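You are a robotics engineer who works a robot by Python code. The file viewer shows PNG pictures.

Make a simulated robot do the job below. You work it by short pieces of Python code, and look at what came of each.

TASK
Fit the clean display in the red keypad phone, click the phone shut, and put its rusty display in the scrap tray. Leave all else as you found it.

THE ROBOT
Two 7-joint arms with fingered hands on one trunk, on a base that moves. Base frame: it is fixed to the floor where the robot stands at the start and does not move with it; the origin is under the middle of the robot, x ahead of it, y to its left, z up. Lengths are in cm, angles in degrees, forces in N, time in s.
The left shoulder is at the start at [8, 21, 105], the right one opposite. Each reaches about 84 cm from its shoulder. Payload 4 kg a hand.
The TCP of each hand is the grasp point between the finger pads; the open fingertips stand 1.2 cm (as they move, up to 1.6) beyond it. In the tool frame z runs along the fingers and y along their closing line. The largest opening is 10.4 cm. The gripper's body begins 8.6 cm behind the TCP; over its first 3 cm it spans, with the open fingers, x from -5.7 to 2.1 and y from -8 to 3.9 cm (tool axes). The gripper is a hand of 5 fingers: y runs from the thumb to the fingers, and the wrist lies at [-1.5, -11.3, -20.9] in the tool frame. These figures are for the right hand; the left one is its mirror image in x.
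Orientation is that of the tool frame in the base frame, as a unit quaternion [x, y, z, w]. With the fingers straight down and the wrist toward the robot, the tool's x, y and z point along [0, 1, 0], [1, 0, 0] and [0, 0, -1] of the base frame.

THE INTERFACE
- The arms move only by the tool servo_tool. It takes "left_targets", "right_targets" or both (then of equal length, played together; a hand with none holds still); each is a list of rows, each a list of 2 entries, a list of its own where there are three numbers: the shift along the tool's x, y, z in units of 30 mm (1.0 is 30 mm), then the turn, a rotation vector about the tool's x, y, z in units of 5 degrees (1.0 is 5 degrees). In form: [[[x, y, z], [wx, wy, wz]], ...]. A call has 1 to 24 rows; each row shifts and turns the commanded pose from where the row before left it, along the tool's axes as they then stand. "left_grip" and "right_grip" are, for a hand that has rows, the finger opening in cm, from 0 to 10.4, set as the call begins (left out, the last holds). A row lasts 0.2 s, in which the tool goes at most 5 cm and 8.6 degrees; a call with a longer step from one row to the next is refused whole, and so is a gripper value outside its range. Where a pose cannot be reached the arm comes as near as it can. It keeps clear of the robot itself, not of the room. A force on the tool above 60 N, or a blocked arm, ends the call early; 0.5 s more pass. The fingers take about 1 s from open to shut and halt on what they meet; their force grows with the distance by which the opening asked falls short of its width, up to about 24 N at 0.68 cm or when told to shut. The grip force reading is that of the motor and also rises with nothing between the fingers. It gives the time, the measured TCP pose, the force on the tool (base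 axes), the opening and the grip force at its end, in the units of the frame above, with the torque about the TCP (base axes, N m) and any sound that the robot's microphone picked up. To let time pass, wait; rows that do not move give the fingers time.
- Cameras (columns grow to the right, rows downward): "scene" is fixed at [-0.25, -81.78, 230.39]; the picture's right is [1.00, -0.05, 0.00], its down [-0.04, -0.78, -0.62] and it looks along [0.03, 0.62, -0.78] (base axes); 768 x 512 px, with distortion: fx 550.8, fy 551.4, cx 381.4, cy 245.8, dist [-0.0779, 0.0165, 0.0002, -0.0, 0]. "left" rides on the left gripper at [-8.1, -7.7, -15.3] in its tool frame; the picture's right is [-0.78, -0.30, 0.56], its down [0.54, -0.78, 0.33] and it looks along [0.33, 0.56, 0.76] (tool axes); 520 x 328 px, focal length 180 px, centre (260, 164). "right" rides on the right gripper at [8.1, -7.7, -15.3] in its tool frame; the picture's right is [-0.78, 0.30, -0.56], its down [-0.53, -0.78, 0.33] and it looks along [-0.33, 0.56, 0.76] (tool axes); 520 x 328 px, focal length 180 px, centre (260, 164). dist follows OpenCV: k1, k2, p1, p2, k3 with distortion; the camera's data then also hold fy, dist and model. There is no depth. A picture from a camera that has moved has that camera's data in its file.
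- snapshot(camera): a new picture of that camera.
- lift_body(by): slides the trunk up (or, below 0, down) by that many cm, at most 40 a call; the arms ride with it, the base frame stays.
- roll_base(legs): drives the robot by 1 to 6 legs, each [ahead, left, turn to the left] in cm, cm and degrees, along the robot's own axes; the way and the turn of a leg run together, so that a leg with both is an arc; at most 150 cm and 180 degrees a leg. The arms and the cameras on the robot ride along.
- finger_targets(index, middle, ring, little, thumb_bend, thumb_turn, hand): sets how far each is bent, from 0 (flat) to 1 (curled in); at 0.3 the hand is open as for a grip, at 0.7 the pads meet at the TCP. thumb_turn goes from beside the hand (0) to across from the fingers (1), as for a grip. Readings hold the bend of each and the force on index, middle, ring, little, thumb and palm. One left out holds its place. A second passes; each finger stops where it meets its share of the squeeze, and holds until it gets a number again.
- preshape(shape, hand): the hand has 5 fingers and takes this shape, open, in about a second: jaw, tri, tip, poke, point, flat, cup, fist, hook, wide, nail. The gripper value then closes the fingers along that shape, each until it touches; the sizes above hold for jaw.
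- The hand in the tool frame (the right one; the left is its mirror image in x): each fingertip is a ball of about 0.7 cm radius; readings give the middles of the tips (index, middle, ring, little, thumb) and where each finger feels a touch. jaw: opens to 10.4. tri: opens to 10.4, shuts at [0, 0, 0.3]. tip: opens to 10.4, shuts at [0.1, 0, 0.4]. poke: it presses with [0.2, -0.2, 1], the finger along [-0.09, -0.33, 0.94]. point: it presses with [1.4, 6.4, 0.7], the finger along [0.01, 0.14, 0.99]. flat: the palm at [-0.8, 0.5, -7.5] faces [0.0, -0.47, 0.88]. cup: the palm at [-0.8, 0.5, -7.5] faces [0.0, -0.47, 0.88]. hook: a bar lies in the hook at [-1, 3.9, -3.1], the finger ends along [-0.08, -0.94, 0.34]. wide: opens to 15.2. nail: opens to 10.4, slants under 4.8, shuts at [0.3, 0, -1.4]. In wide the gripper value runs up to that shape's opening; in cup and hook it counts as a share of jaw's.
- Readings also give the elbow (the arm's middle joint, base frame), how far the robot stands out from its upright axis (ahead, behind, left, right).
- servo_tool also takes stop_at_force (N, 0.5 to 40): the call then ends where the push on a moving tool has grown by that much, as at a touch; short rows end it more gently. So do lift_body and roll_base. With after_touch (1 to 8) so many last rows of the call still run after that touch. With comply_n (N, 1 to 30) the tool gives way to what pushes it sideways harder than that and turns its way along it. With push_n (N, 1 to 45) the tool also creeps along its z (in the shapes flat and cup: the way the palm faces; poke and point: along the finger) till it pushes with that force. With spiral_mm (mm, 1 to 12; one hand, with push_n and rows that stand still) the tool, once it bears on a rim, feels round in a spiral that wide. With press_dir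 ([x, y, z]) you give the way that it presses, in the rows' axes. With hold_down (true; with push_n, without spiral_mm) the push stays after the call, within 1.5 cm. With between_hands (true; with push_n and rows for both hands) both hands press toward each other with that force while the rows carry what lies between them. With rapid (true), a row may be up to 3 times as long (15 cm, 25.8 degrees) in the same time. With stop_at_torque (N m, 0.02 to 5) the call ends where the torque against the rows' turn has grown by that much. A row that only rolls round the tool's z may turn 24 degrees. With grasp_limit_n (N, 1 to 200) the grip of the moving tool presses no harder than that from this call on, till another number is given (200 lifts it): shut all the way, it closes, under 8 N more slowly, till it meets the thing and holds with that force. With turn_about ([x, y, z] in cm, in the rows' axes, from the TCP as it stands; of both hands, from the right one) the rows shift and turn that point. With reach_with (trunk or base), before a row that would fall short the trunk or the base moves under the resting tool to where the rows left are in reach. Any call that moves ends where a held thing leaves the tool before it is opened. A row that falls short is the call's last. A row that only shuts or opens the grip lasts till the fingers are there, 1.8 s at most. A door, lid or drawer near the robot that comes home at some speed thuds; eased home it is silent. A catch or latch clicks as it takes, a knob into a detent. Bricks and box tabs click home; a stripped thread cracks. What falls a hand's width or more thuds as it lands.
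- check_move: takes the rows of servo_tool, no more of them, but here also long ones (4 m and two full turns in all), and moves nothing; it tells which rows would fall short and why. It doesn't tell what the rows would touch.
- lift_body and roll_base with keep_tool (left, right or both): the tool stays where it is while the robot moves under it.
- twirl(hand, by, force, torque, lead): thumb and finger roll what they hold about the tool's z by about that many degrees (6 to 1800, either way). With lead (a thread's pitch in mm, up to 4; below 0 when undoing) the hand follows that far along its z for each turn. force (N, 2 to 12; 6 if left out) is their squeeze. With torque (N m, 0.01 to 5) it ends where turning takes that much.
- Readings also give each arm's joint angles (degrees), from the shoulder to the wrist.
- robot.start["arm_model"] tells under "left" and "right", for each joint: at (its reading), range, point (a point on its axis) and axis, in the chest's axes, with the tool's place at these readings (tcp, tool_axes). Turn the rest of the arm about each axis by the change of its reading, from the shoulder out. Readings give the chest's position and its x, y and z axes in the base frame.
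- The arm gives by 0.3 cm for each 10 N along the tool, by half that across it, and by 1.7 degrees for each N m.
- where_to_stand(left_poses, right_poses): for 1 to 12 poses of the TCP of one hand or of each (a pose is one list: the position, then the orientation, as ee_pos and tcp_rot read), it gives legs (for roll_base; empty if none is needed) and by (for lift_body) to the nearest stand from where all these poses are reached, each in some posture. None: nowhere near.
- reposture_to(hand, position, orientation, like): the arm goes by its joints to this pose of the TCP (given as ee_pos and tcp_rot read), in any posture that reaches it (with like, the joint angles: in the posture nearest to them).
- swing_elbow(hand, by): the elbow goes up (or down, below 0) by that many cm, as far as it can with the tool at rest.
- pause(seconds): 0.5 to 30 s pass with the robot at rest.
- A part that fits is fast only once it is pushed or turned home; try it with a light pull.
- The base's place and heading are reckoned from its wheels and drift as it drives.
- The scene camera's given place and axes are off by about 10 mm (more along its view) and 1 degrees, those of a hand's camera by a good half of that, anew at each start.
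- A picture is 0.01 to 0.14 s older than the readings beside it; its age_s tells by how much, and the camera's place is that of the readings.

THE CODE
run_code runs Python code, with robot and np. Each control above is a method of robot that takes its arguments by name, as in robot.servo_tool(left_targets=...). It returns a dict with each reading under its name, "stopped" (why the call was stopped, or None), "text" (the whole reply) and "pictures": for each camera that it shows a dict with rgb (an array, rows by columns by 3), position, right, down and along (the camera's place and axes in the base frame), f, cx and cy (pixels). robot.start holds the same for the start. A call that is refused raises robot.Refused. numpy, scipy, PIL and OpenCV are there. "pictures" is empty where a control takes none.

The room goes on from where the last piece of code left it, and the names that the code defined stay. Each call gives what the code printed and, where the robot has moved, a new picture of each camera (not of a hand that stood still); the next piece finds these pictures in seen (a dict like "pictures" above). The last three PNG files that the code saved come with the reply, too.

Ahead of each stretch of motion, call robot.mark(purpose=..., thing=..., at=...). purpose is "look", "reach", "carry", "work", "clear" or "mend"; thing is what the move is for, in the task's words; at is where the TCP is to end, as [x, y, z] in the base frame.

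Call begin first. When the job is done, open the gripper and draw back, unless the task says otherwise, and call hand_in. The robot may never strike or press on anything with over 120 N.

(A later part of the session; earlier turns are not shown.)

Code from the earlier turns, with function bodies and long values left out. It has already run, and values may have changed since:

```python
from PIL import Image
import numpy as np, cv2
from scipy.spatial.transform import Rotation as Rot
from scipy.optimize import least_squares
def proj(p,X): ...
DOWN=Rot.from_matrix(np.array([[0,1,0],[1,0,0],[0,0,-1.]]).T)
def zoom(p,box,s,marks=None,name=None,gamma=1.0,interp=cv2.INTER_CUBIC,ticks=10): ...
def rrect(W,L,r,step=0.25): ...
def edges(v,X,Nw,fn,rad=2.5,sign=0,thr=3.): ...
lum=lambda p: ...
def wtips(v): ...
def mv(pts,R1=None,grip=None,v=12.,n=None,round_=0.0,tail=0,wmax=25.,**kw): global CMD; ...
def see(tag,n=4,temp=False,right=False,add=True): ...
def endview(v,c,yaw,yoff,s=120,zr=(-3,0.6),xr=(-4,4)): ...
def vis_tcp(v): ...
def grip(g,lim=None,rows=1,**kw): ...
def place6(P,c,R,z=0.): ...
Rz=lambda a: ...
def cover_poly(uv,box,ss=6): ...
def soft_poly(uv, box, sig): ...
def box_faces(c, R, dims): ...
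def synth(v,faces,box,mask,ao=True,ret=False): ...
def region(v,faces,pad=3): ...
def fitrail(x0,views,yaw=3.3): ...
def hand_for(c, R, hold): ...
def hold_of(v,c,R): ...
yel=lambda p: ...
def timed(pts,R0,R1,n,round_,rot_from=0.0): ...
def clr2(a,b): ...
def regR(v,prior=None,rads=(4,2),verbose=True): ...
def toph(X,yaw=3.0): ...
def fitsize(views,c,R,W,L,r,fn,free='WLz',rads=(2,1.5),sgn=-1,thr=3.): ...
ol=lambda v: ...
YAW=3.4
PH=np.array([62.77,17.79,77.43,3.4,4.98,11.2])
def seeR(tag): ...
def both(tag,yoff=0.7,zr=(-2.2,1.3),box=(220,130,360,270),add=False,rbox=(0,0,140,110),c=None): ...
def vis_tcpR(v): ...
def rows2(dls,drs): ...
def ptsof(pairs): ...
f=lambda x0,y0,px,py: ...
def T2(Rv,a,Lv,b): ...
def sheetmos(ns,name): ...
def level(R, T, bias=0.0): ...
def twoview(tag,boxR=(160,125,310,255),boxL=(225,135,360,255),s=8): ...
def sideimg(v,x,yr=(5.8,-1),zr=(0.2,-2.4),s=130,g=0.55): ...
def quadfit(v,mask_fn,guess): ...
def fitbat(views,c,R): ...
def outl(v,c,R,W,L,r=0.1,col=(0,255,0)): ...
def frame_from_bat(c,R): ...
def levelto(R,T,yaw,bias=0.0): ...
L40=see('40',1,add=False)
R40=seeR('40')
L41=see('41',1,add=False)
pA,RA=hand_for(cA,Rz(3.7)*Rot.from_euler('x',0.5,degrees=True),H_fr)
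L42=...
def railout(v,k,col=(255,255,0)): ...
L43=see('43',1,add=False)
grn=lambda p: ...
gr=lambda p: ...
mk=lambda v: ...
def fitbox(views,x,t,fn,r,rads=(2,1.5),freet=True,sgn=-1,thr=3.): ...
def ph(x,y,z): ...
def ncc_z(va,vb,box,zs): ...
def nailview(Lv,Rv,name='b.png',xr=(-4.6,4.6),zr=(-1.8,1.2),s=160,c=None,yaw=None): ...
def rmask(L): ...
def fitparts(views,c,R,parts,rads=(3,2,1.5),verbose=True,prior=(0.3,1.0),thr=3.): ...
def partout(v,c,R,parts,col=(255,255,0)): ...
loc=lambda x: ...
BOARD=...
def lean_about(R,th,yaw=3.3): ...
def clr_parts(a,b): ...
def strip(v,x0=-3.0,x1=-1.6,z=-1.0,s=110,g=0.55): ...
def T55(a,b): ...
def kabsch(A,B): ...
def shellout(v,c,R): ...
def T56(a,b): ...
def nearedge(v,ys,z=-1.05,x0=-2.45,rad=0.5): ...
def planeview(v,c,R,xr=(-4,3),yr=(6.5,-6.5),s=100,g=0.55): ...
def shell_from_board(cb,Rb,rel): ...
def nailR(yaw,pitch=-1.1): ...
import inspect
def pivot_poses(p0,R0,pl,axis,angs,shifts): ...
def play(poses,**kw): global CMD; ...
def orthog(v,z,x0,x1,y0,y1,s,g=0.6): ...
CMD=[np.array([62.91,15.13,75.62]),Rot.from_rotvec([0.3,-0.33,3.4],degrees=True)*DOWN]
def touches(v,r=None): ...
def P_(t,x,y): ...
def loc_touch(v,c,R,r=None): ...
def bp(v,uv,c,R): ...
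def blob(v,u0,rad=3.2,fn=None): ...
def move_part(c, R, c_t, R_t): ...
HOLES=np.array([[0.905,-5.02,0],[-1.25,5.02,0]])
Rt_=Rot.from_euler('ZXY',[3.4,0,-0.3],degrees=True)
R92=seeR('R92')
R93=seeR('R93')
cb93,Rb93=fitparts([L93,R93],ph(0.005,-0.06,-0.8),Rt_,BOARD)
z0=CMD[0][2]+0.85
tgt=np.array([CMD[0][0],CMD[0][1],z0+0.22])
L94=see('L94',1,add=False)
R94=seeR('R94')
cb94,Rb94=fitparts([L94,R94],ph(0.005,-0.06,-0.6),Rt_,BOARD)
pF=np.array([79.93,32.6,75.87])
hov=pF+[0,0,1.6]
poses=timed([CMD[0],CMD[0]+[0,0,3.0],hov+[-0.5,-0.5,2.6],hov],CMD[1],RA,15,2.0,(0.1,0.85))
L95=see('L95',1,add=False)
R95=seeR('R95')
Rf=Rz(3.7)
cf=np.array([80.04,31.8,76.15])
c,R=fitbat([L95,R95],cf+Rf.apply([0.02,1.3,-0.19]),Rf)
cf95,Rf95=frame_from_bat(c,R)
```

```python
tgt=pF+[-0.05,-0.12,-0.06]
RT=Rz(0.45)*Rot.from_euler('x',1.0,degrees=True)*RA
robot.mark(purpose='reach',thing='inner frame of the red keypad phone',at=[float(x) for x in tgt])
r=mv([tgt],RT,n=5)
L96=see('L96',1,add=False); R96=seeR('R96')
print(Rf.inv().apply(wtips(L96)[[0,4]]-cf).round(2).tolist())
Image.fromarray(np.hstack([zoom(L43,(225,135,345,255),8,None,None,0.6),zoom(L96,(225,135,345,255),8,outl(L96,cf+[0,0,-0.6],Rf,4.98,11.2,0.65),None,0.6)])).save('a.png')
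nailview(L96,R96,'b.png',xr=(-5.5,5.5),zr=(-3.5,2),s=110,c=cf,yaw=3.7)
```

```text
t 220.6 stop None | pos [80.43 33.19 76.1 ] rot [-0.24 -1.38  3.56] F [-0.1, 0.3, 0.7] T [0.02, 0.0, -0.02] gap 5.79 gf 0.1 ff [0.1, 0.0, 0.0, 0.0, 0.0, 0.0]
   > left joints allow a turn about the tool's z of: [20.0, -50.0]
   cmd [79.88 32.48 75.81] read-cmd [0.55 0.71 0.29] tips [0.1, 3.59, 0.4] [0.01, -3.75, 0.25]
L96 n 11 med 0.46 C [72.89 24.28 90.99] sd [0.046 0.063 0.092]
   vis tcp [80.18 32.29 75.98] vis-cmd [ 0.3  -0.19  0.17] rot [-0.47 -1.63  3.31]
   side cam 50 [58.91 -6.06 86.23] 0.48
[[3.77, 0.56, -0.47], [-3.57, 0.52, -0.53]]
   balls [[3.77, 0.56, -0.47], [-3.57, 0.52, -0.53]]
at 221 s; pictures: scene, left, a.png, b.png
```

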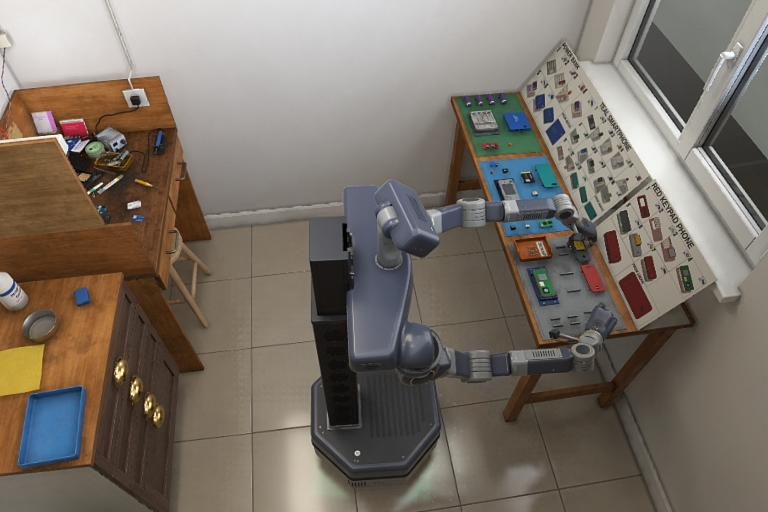

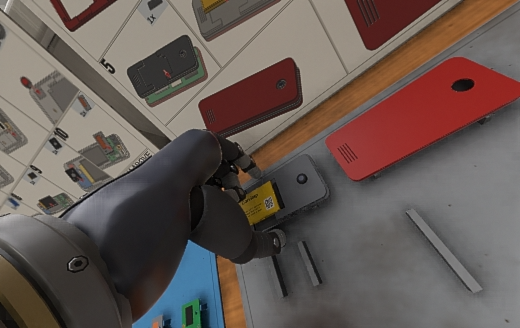

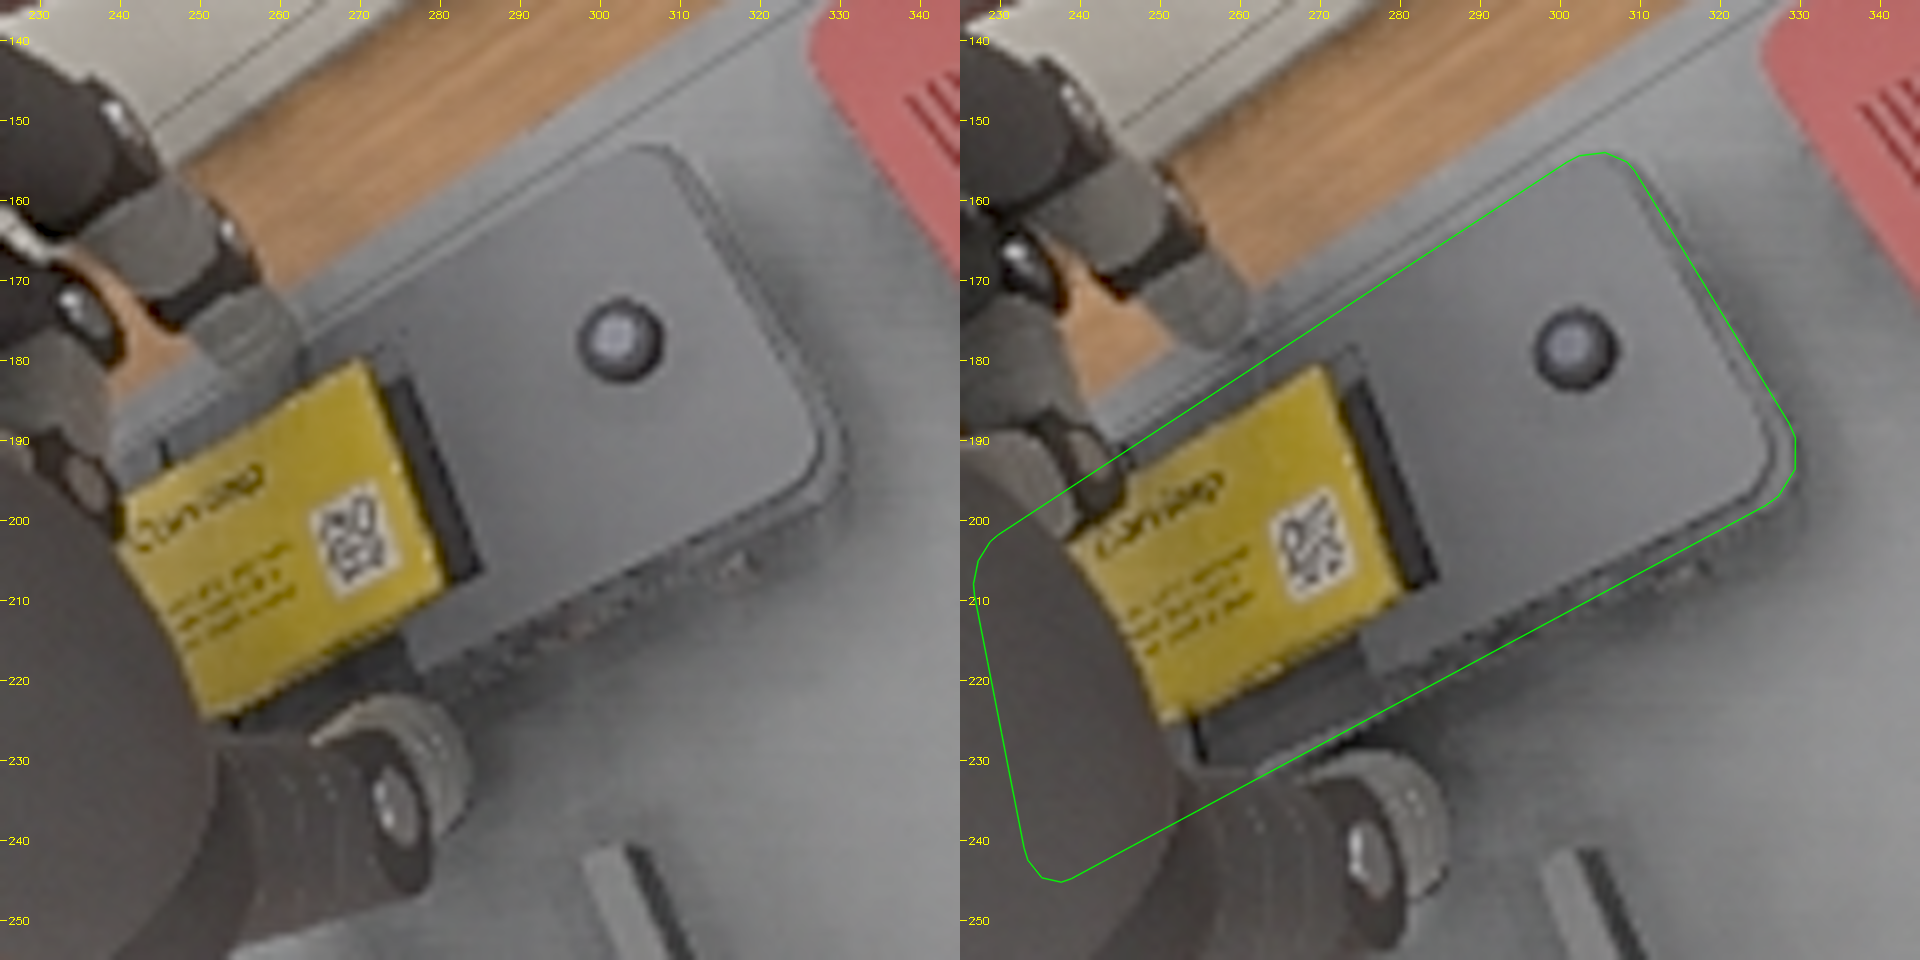

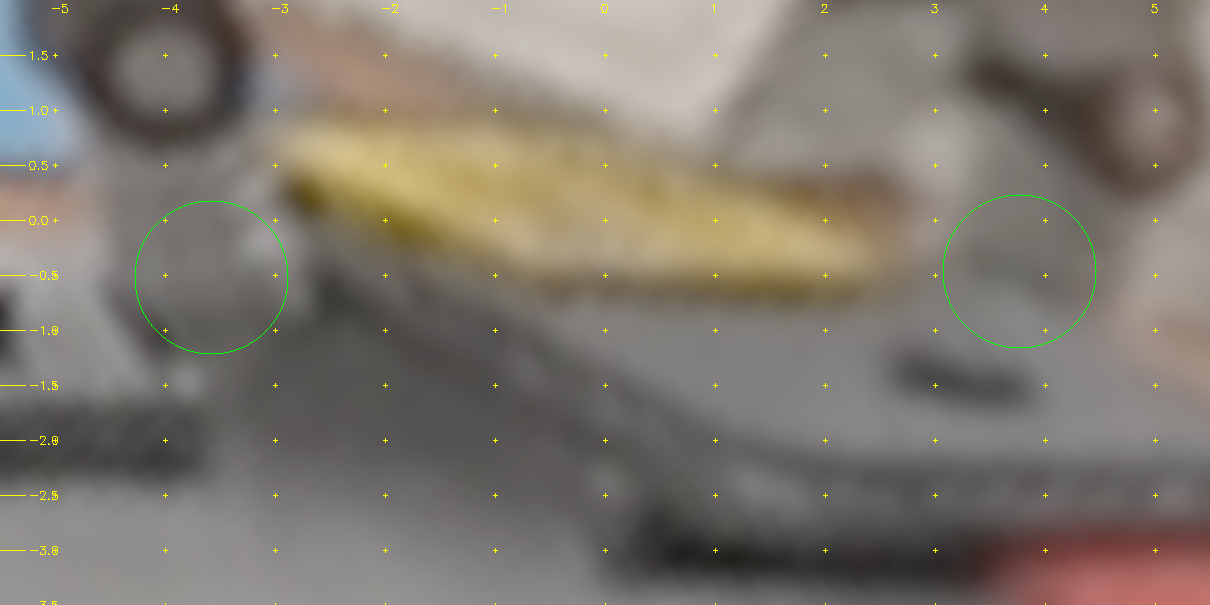

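```python
tgt=CMD[0]+[-0.04,0.03,-0.18]
robot.mark(purpose='reach',thing='inner frame of the red keypad phone',at=[float(x) for x in tgt])
r=mv([tgt],n=2)
r=mv([tgt],grip=3.6,n=2,tail=3,grasp_limit_n=12)
L97=see('L97',1,add=False)
print(Rf.inv().apply(wtips(L97)[[0,4]]-cf).round(2).tolist(),loc_touch(L97,cf,Rf))
Image.fromarray(np.hstack([zoom(L41,(225,135,345,255),8,None,None,0.6),zoom(L97,(225,135,345,255),8,None,None,0.6)])).save('a.png')
```

```text
t 221.4 stop None | pos [80.36 33.13 75.72] rot [-0.24 -1.38  3.56] F [0.9, 0.9, 0.0] T [-0.02, -0.01, -0.03] gap 5.79 gf 0.1 ff [0.0, 0.0, 0.0, 0.0, 0.1, 0.0]
   > left joints allow a turn about the tool's z of: [20.0, -50.0]
   cmd [79.84 32.51 75.63] read-cmd [0.52 0.62 0.09] tips [0.1, 3.59, 0.4] [0.01, -3.75, 0.25]
t 223.1 stop None | pos [80.39 33.11 75.74] rot [-0.24 -1.38  3.56] F [-0.8, -0.2, 0.1] T [0.01, 0.0, -0.01] gap 4.37 gf 11.9 ff [11.3, 0.1, 0.0, 0.1, 11.3, 0.0]
   > left joints allow a turn about the tool's z of: [20.0, -50.0]
   cmd [79.84 32.51 75.63] read-cmd [0.55 0.6  0.11] tips [0.03, 2.75, 0.43] [0.02, -3.09, 0.32]
L97 n 11 med 0.45 C [72.9  24.27 90.79] sd [0.042 0.059 0.084]
   vis tcp [80.1  32.32 75.76] vis-cmd [ 0.26 -0.19  0.13] rot [-0.41 -1.41  3.47]
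[[2.85, 0.53, -0.75], [-2.99, 0.55, -0.78]] [[2.53, 0.47, -0.79], [-2.49, 0.53, -0.76]]
at 223 s; pictures: scene, left, a.png
```

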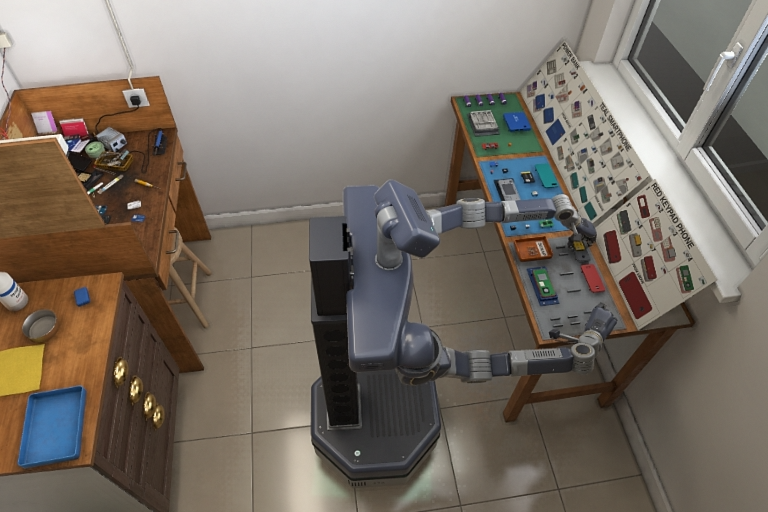

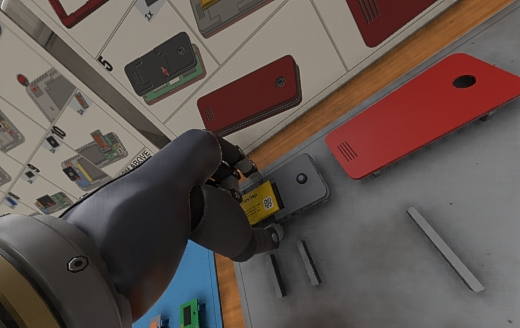

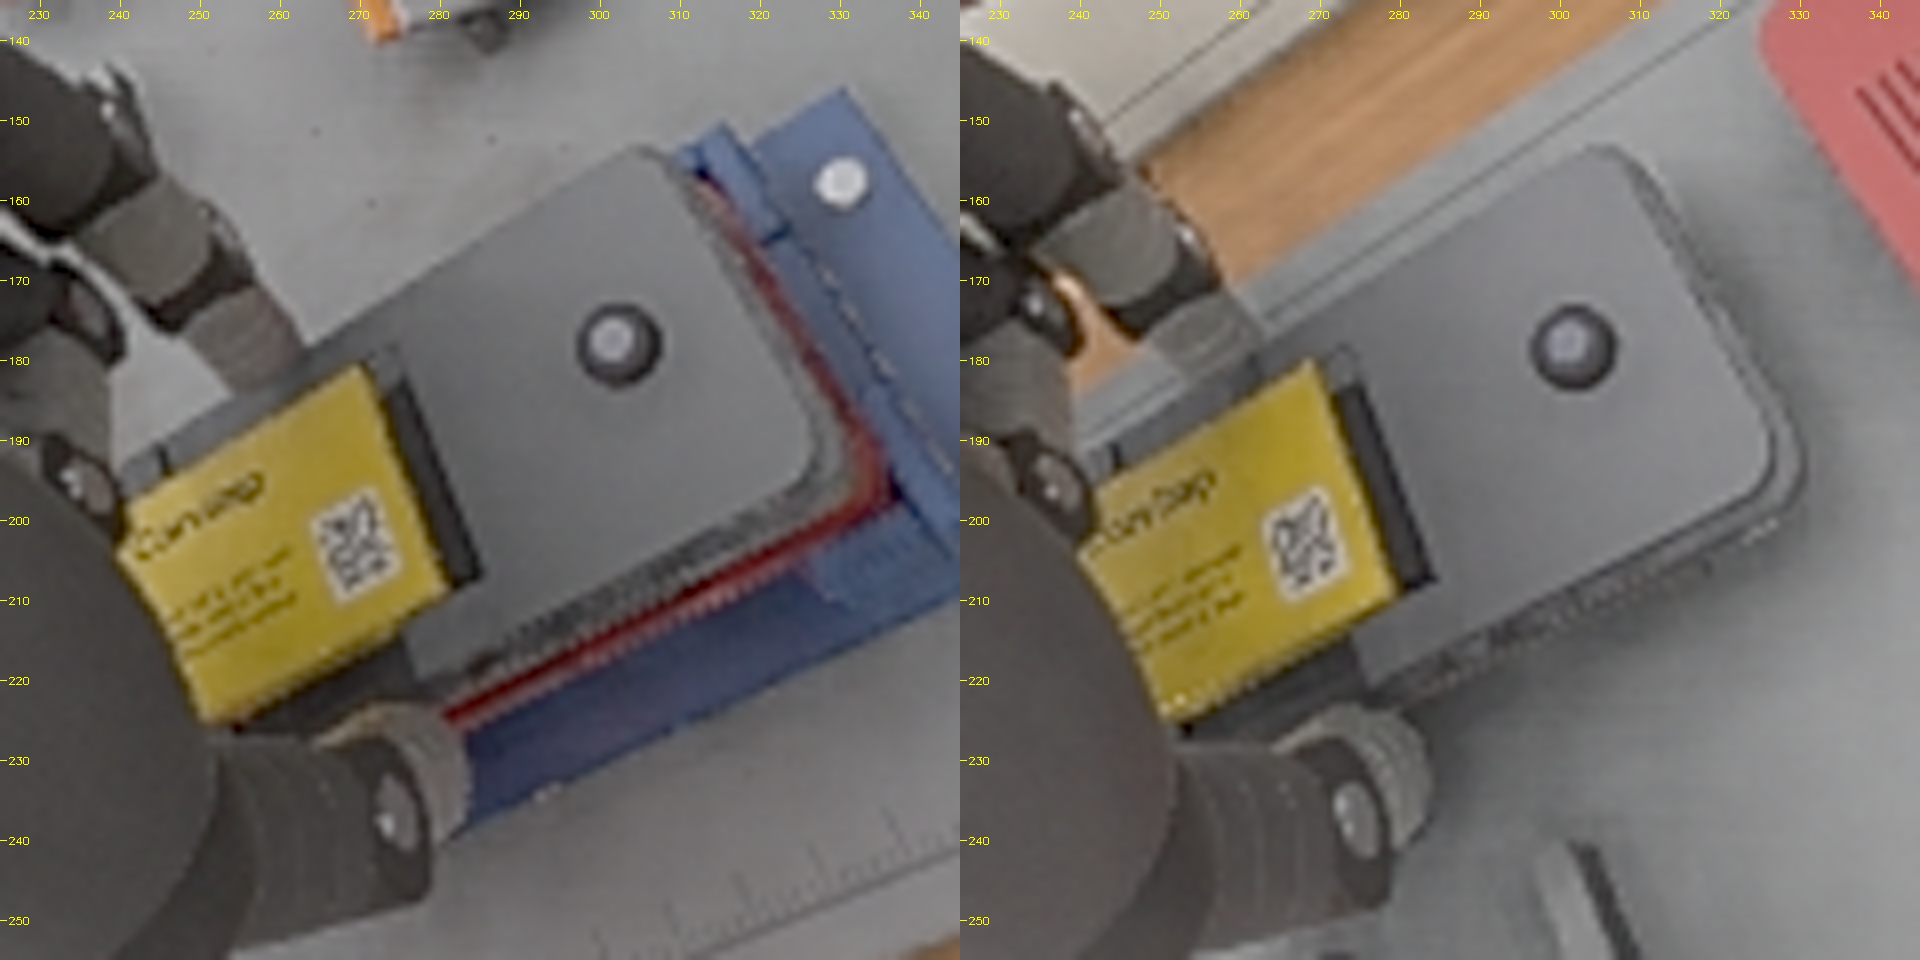

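```python
HF=hold_of(L97,cf,Rf)
cFs=ph(-0.01,-0.05,0.0); RFs=Rz(3.5)
pS,RT=hand_for(cFs,RFs,HF); pS=pS-[0.06,-0.05,0.03]; RT=Rz(-0.2)*CMD[1]; print(pS.round(2))
hov=pS+[0,0,0.8]
robot.mark(purpose='carry',thing='inner frame of the red keypad phone',at=[float(x) for x in pS])
poses=timed([CMD[0],CMD[0]+[0,0,3.8],hov+[0.3,0.25,1.8],hov],CMD[1],RT,19,1.8,(0.15,0.85))
r=play(poses); print(r.get('left_touch'),r['left_fingertips'][0],r['left_fingertips'][4])
L98=see('L98',1,add=False); R98=seeR('R98')
p,Rt=vis_tcp(L98); cg,Rg=p+Rt.apply(HF[0]),Rt*HF[1]; print(toph(cg,YAW),Rg.as_euler('ZXY',degrees=True).round(2))
c,R=fitbat([L98,R98],cg+Rg.apply([0.02,1.3,-0.19]),Rg); cf98,Rf98=frame_from_bat(c,R); print(toph(cf98,YAW))
def frout(v,c,R): return outl(v,c+R.apply([0,0,-0.6]),R,4.98,11.2,0.65)+outl(v,c+R.apply([0,0,-0.38]),R,4.55,10.75,0.5,(255,255,0))
zoom(R98,(0,0,150,140),8,frout(R98,cg,Rg),'a.png',0.6); zoom(L98,(225,135,355,255),9,frout(L98,cg,Rg),'b.png',0.6)
```

```text
[62.76 18.31 77.01]
t 227.4 stop None | pos [63.37 18.84 77.93] rot [-0.24 -1.38  3.56] F [0.8, 0.7, 0.3] T [-0.07, 0.01, -0.01] gap 4.33 gf 12.1 ff [11.3, 0.0, 0.1, 0.0, 11.2, 0.0]
   > left joints allow a turn about the tool's z of: [140.0, -140.0]
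   cmd [62.76 18.31 77.81] read-cmd [0.61 0.53 0.12]
[[0.0, 2.43, 0.42], None, None, None, [0.04, -2.62, 0.29]] [0.03, 2.75, 0.43] [0.02, -3.09, 0.32]
L98 n 76 med 0.39 C [55.66 10.22 92.91] sd [0.004 0.005 0.007]
   vis tcp [62.85 18.29 77.89] vis-cmd [ 0.08 -0.02  0.08] rot [-0.34 -1.39  3.52]
   side cam 52 [58.9  -6.08 86.23] 0.52
[ 0.02 -0.02  0.85] [3.75 0.07 0.02]
   fit [62.64 19.01 78.33] [3.67 1.65 0.29] med 0.15 73
[-0.07 -0.08  1.05]
at 227 s; pictures: scene, left, a.png, b.png
```

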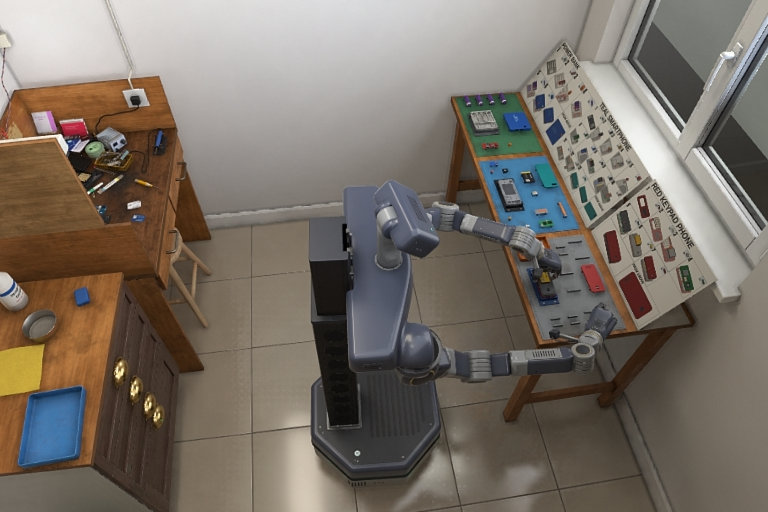

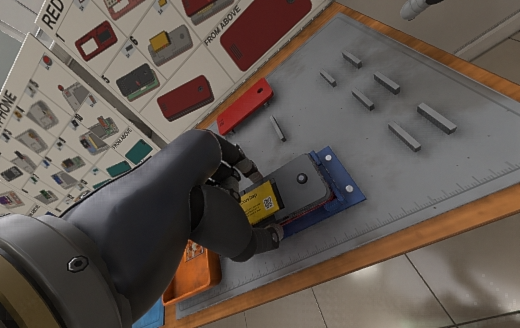

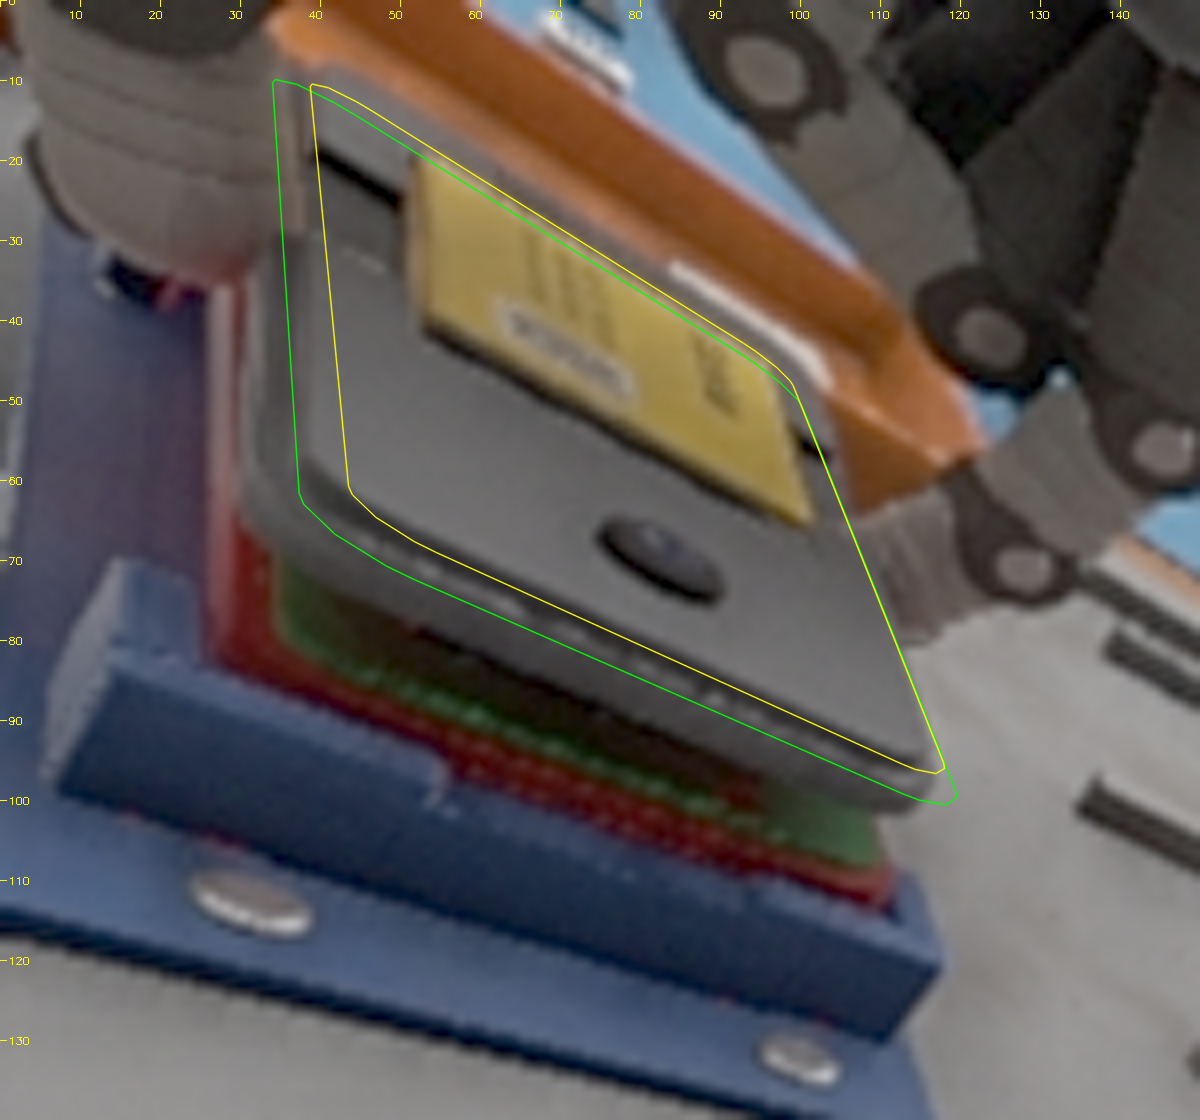

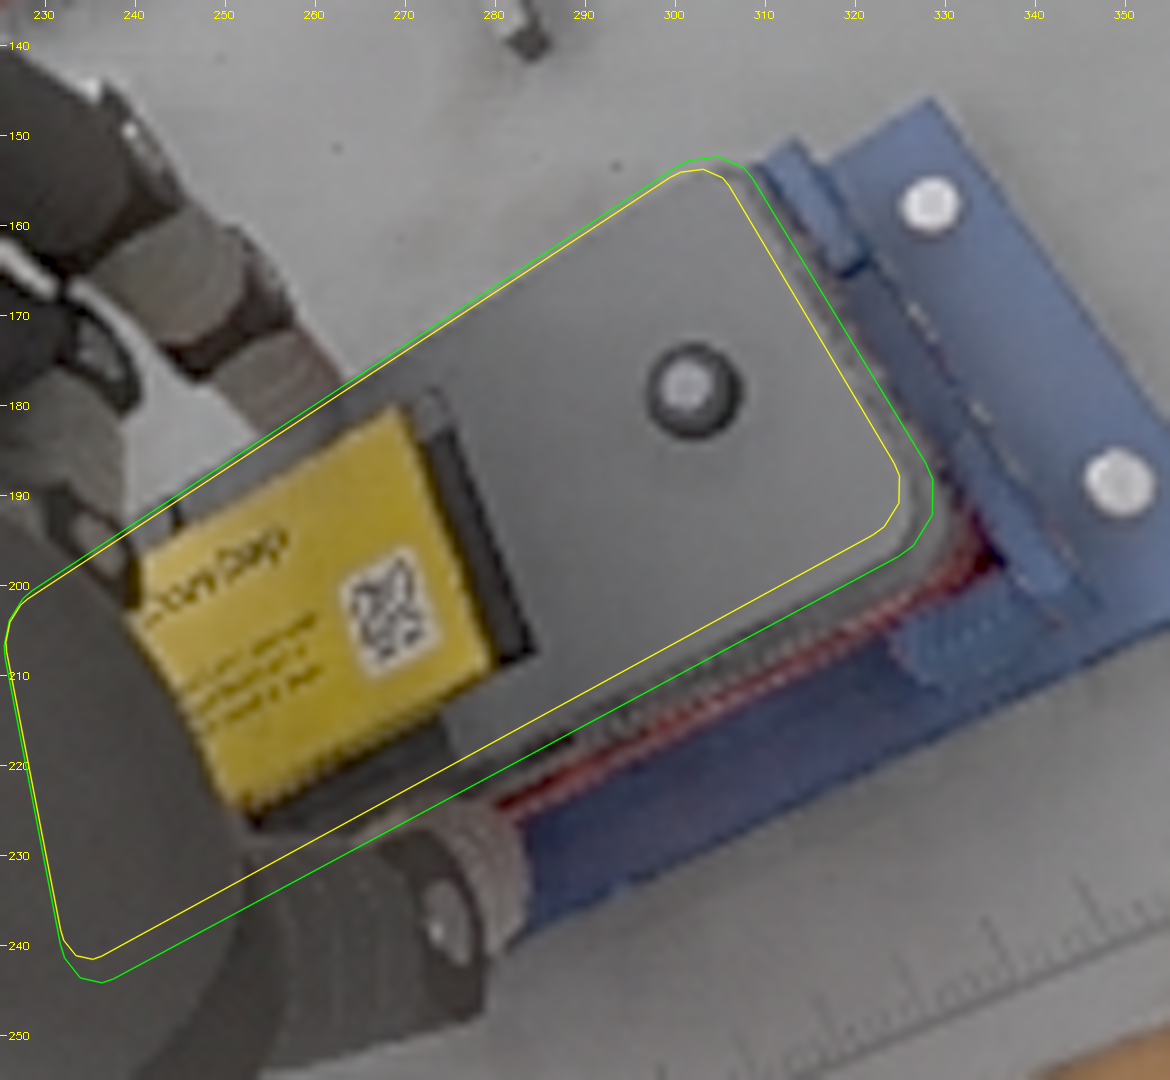

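```python
def fitmodel(sets,parts,free,rads=(3,2,1.5),thr=2.):
    # sets: list of [views,c,R]; parts: list of lists [pc,W,L,r,t,fn,sg]; free: list of (part,key) with key in x,y,z,W,L,t,D
    parts=[[np.array(p[0],float)]+list(p[1:]) for p in parts]; sets=[list(s) for s in sets]
    def apply_(q):
        P=[[p[0].copy()]+list(p[1:]) for p in parts]
        for (i,k),d in zip(free,q):
            if k in 'xyz': P[i][0]['xyz'.index(k)]+=d
            elif k=='W': P[i][1]+=d
            elif k=='L': P[i][2]+=d
            elif k=='t': P[i][4]+=d
            elif k=='D': P[i][1]+=d;P[i][2]+=d;P[i][3]+=d/2
        return P
    def pts(p,fa):
        P,N=rrect(p[1],p[2],p[3]); Pl=np.c_[P+p[0][:2],np.full(len(P),p[0][2])]; Pl[:,2]-=fa*p[4]; return Pl,N
    for rad in rads:
        E=[]
        for si,(views,c,R) in enumerate(sets):
            for v in views:
                for i,p in enumerate(parts):
                    Pl,N=pts(p,0); Nw=place6(N,np.zeros(3),R); fa=((v['position']-c-R.apply(Pl))*Nw).sum(1)>0
                    Pl,N=pts(p,fa); e,n,ok=edges(v,c+R.apply(Pl),Nw,p[5],rad,p[6],thr); E.append((si,v,i,fa,e,n,ok))
        nf=len(free)
        def res(q):
            P=apply_(q[:nf]); o=[]
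            for si,v,i,fa,e,n,ok in E:
                d=q[nf+6*si:nf+6*si+6]; Pl=pts(P[i],fa)[0]
                o.append(((proj(v,sets[si][1]+d[:3]+(sets[si][2]*Rot.from_rotvec(d[3:])).apply(Pl))-e)*n).sum(1)[ok])
            return np.concatenate(o+[q*0.5])
        s=least_squares(res,np.zeros(nf+6*len(sets)),loss='cauchy',f_scale=0.25); parts=apply_(s.x[:nf])
        for si in range(len(sets)):
            d=s.x[nf+6*si:nf+6*si+6]; sets[si][1]=sets[si][1]+d[:3]; sets[si][2]=sets[si][2]*Rot.from_rotvec(d[3:])
    for vs,c,R in sets: print('  ',vs[0]['tag'],toph(c,YAW),R.as_euler('ZXY',degrees=True).round(2))
    print('   med',np.median(np.abs(s.fun)).round(2),len(s.fun))
    return sets,[tuple(p) for p in parts]
c40=ph(-0.04,-0.11,0.15)
Image.fromarray(np.vstack([planeview(v,c+[0,0,-0.38],Rz(YAW),(-3,3),(6,-6),100,0.6) for v,c in ((L40,c40),(R40,c40))])).save('a.png')
c98=ph(-0.1,-0.08,1.03)
Image.fromarray(np.vstack([planeview(v,c+[0,0,-0.38],Rz(YAW),(-3,3),(6,-6),100,0.6) for v,c in ((L98,c98),(R98,c98))])).save('b.png')
```

```text
at 227 s; pictures: a.png, b.png
```

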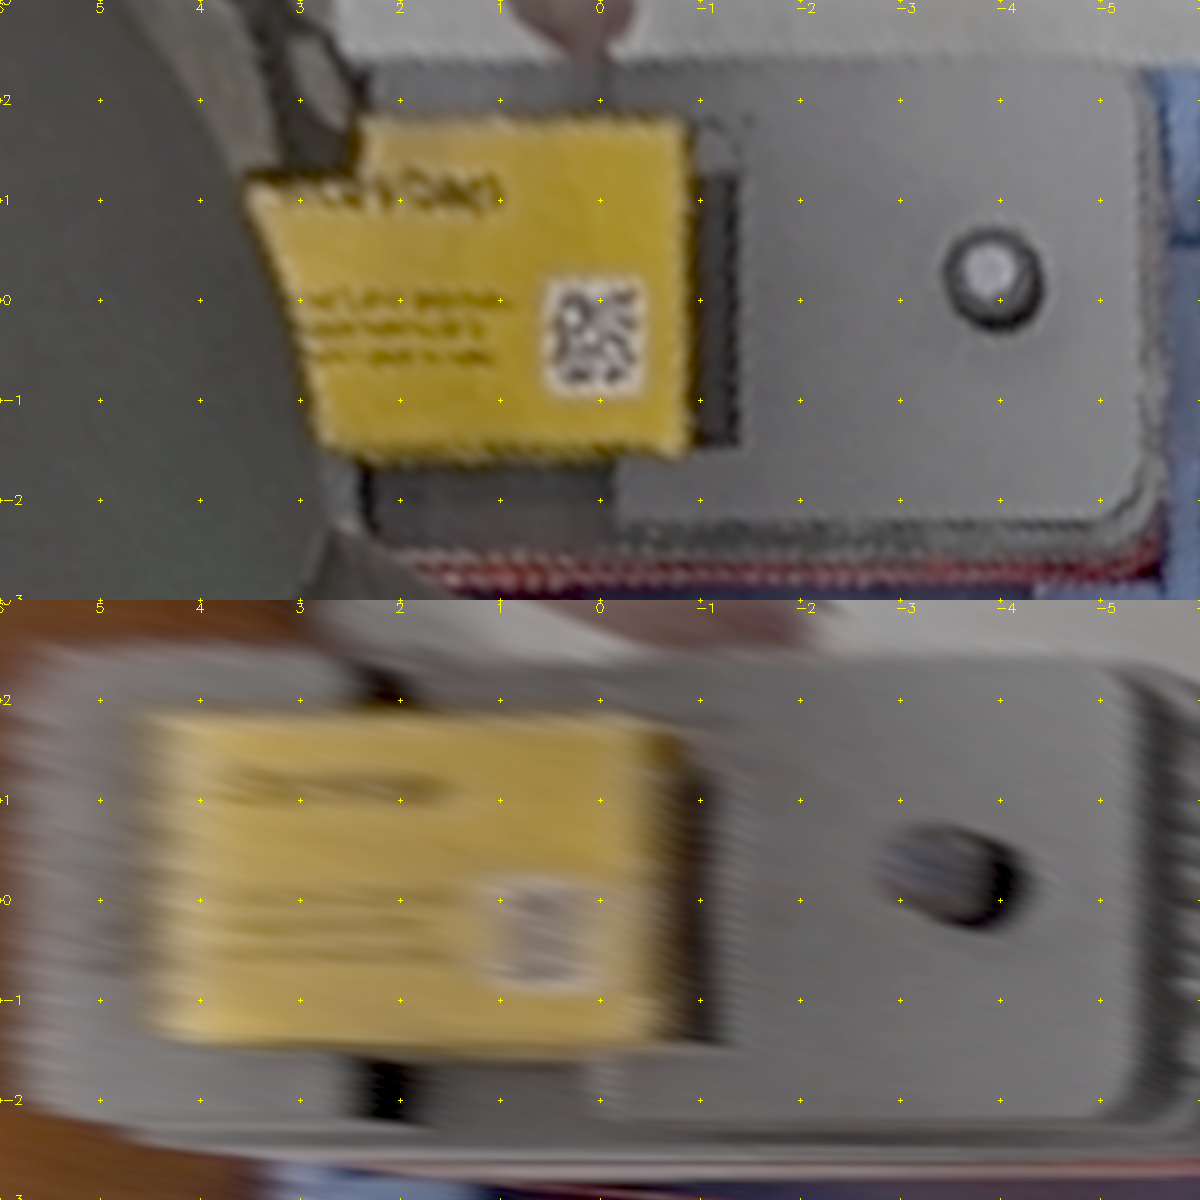

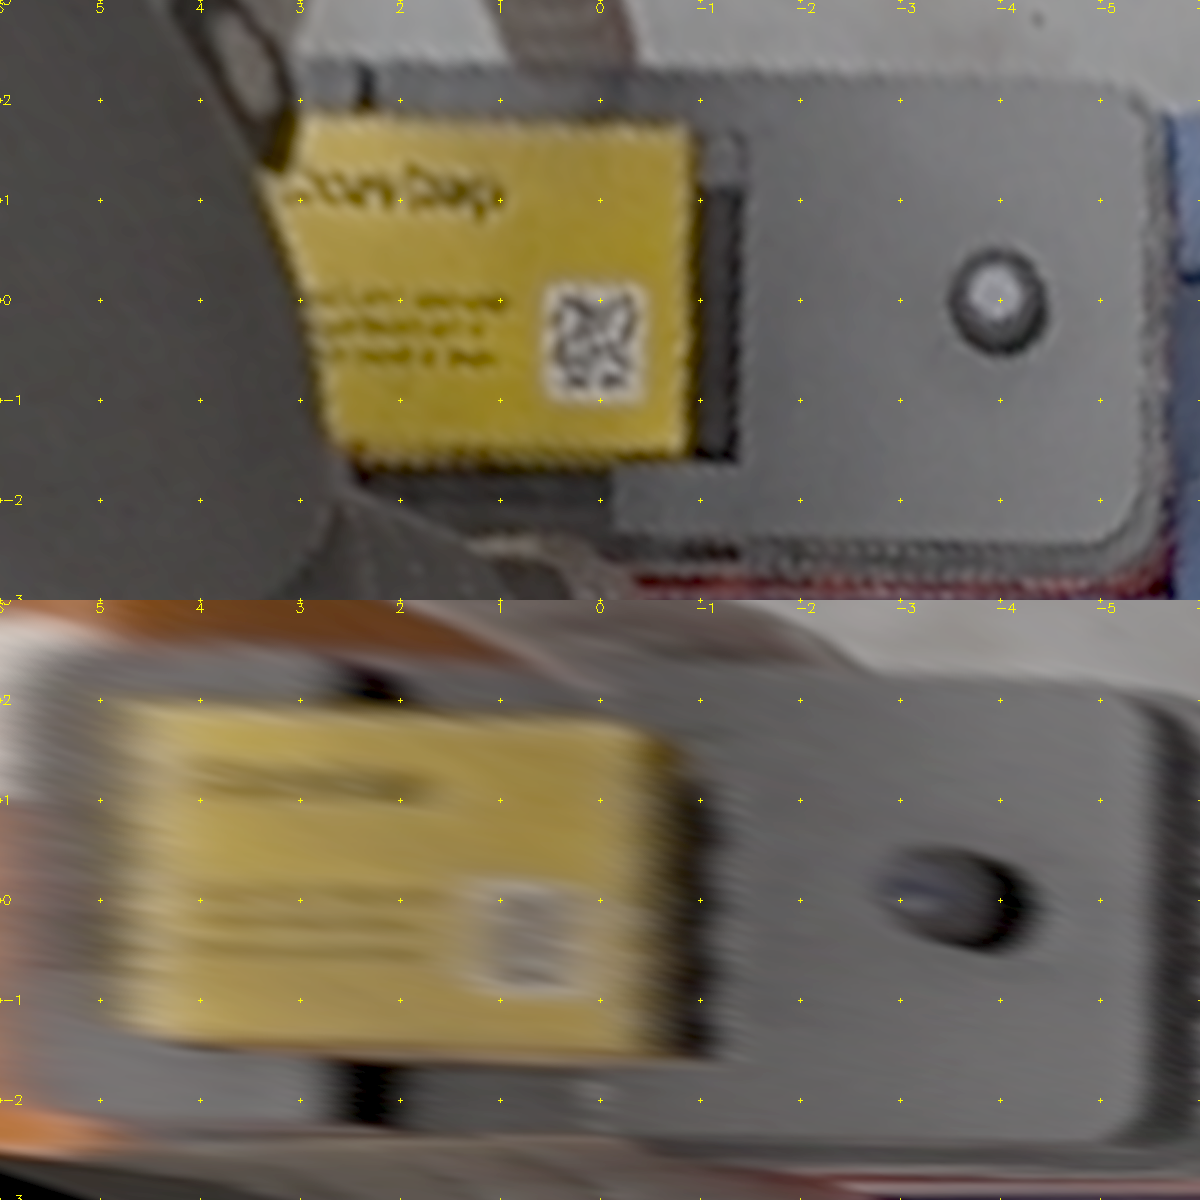

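```python
src=inspect.getsource(fitmodel).replace("E.append((si,v,i,fa,e,n,ok))","ok=ok&(p[7](Pl,N) if len(p)>7 else True); E.append((si,v,i,fa,e,n,ok))")
src=src.replace("def apply_(q):\n        P=[[p[0].copy()]+list(p[1:]) for p in parts]","def apply_(q):\n        P=[[p[0].copy()]+list(p[1:]) for p in parts]").replace("        return P\n","        if tie: P[1][:5]=P[0][:5]\n        return P\n").replace("thr=2.):","thr=2.,tie=True):")
exec(src)
FRAME=[(np.array([0,0,-0.38]),4.62,10.75,0.55,0,lum,-1,lambda P,N:((N[:,0]<-0.1)|(N[:,1]<-0.3))&~((P[:,1]>-0.4)&(P[:,1]<2.8))&(N[:,1]<0.5)),
       (np.array([0,0,-0.38]),4.62,10.75,0.55,0,lum,1,lambda P,N:(N[:,0]>0.9)&~((P[:,1]>-0.8)&(P[:,1]<2.8))&(P[:,1]<4)),
       (np.array([0.1,-3.9,-0.2]),1.0,1.0,0.495,0.18,lum,1),
       (np.array([0.02,1.3,-0.19]),3.21,4.49,0.08,0.0,yel,-1)]
sets=[[[L40,R40],ph(0.06,-0.06,0.17),Rz(3.5)],[[L98,R98],ph(-0.1,-0.08,1.05),Rot.from_euler('ZXY',[1.8,1.2,0],degrees=True)]]
sets,FRAME=fitmodel(sets,FRAME,[(0,'W'),(2,'x'),(2,'y'),(2,'D'),(2,'t'),(2,'z'),(3,'x'),(3,'y'),(3,'z'),(3,'W'),(3,'L')])
for p in FRAME: print(np.round(p[0],2),np.round(p[1:5],2))
def pout(v,c,R,parts,col=(255,255,0)): return sum([outl(v,c+R.apply(p[0]),R,p[1],p[2],p[3],col) for p in parts],[])
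ims=[]
for vs,c,R in sets: ims.append(np.hstack([zoom(vs[0],(230,140,345,240),8,pout(vs[0],c,R,FRAME),None,0.6),zoom(vs[1],(15,5,130,105),8,pout(vs[1],c,R,FRAME),None,0.6)]))
Image.fromarray(np.vstack(ims)).save('a.png')
```

```text
40 [-0.03 -0.13  0.35] [5.04 2.06 1.14]
   L98 [-0.18 -0.14  1.26] [3.37 2.86 0.69]
   med 0.12 549
[ 0.    0.   -0.38] [ 4.64 10.75  0.55  0.  ]
[ 0.    0.   -0.38] [ 4.64 10.75  0.55  0.  ]
[-0.01 -3.97 -0.15] [0.95 0.95 0.47 0.2 ]
[ 0.1   1.2  -0.39] [3.22 4.2  0.08 0.  ]
at 227 s; pictures: a.png
```

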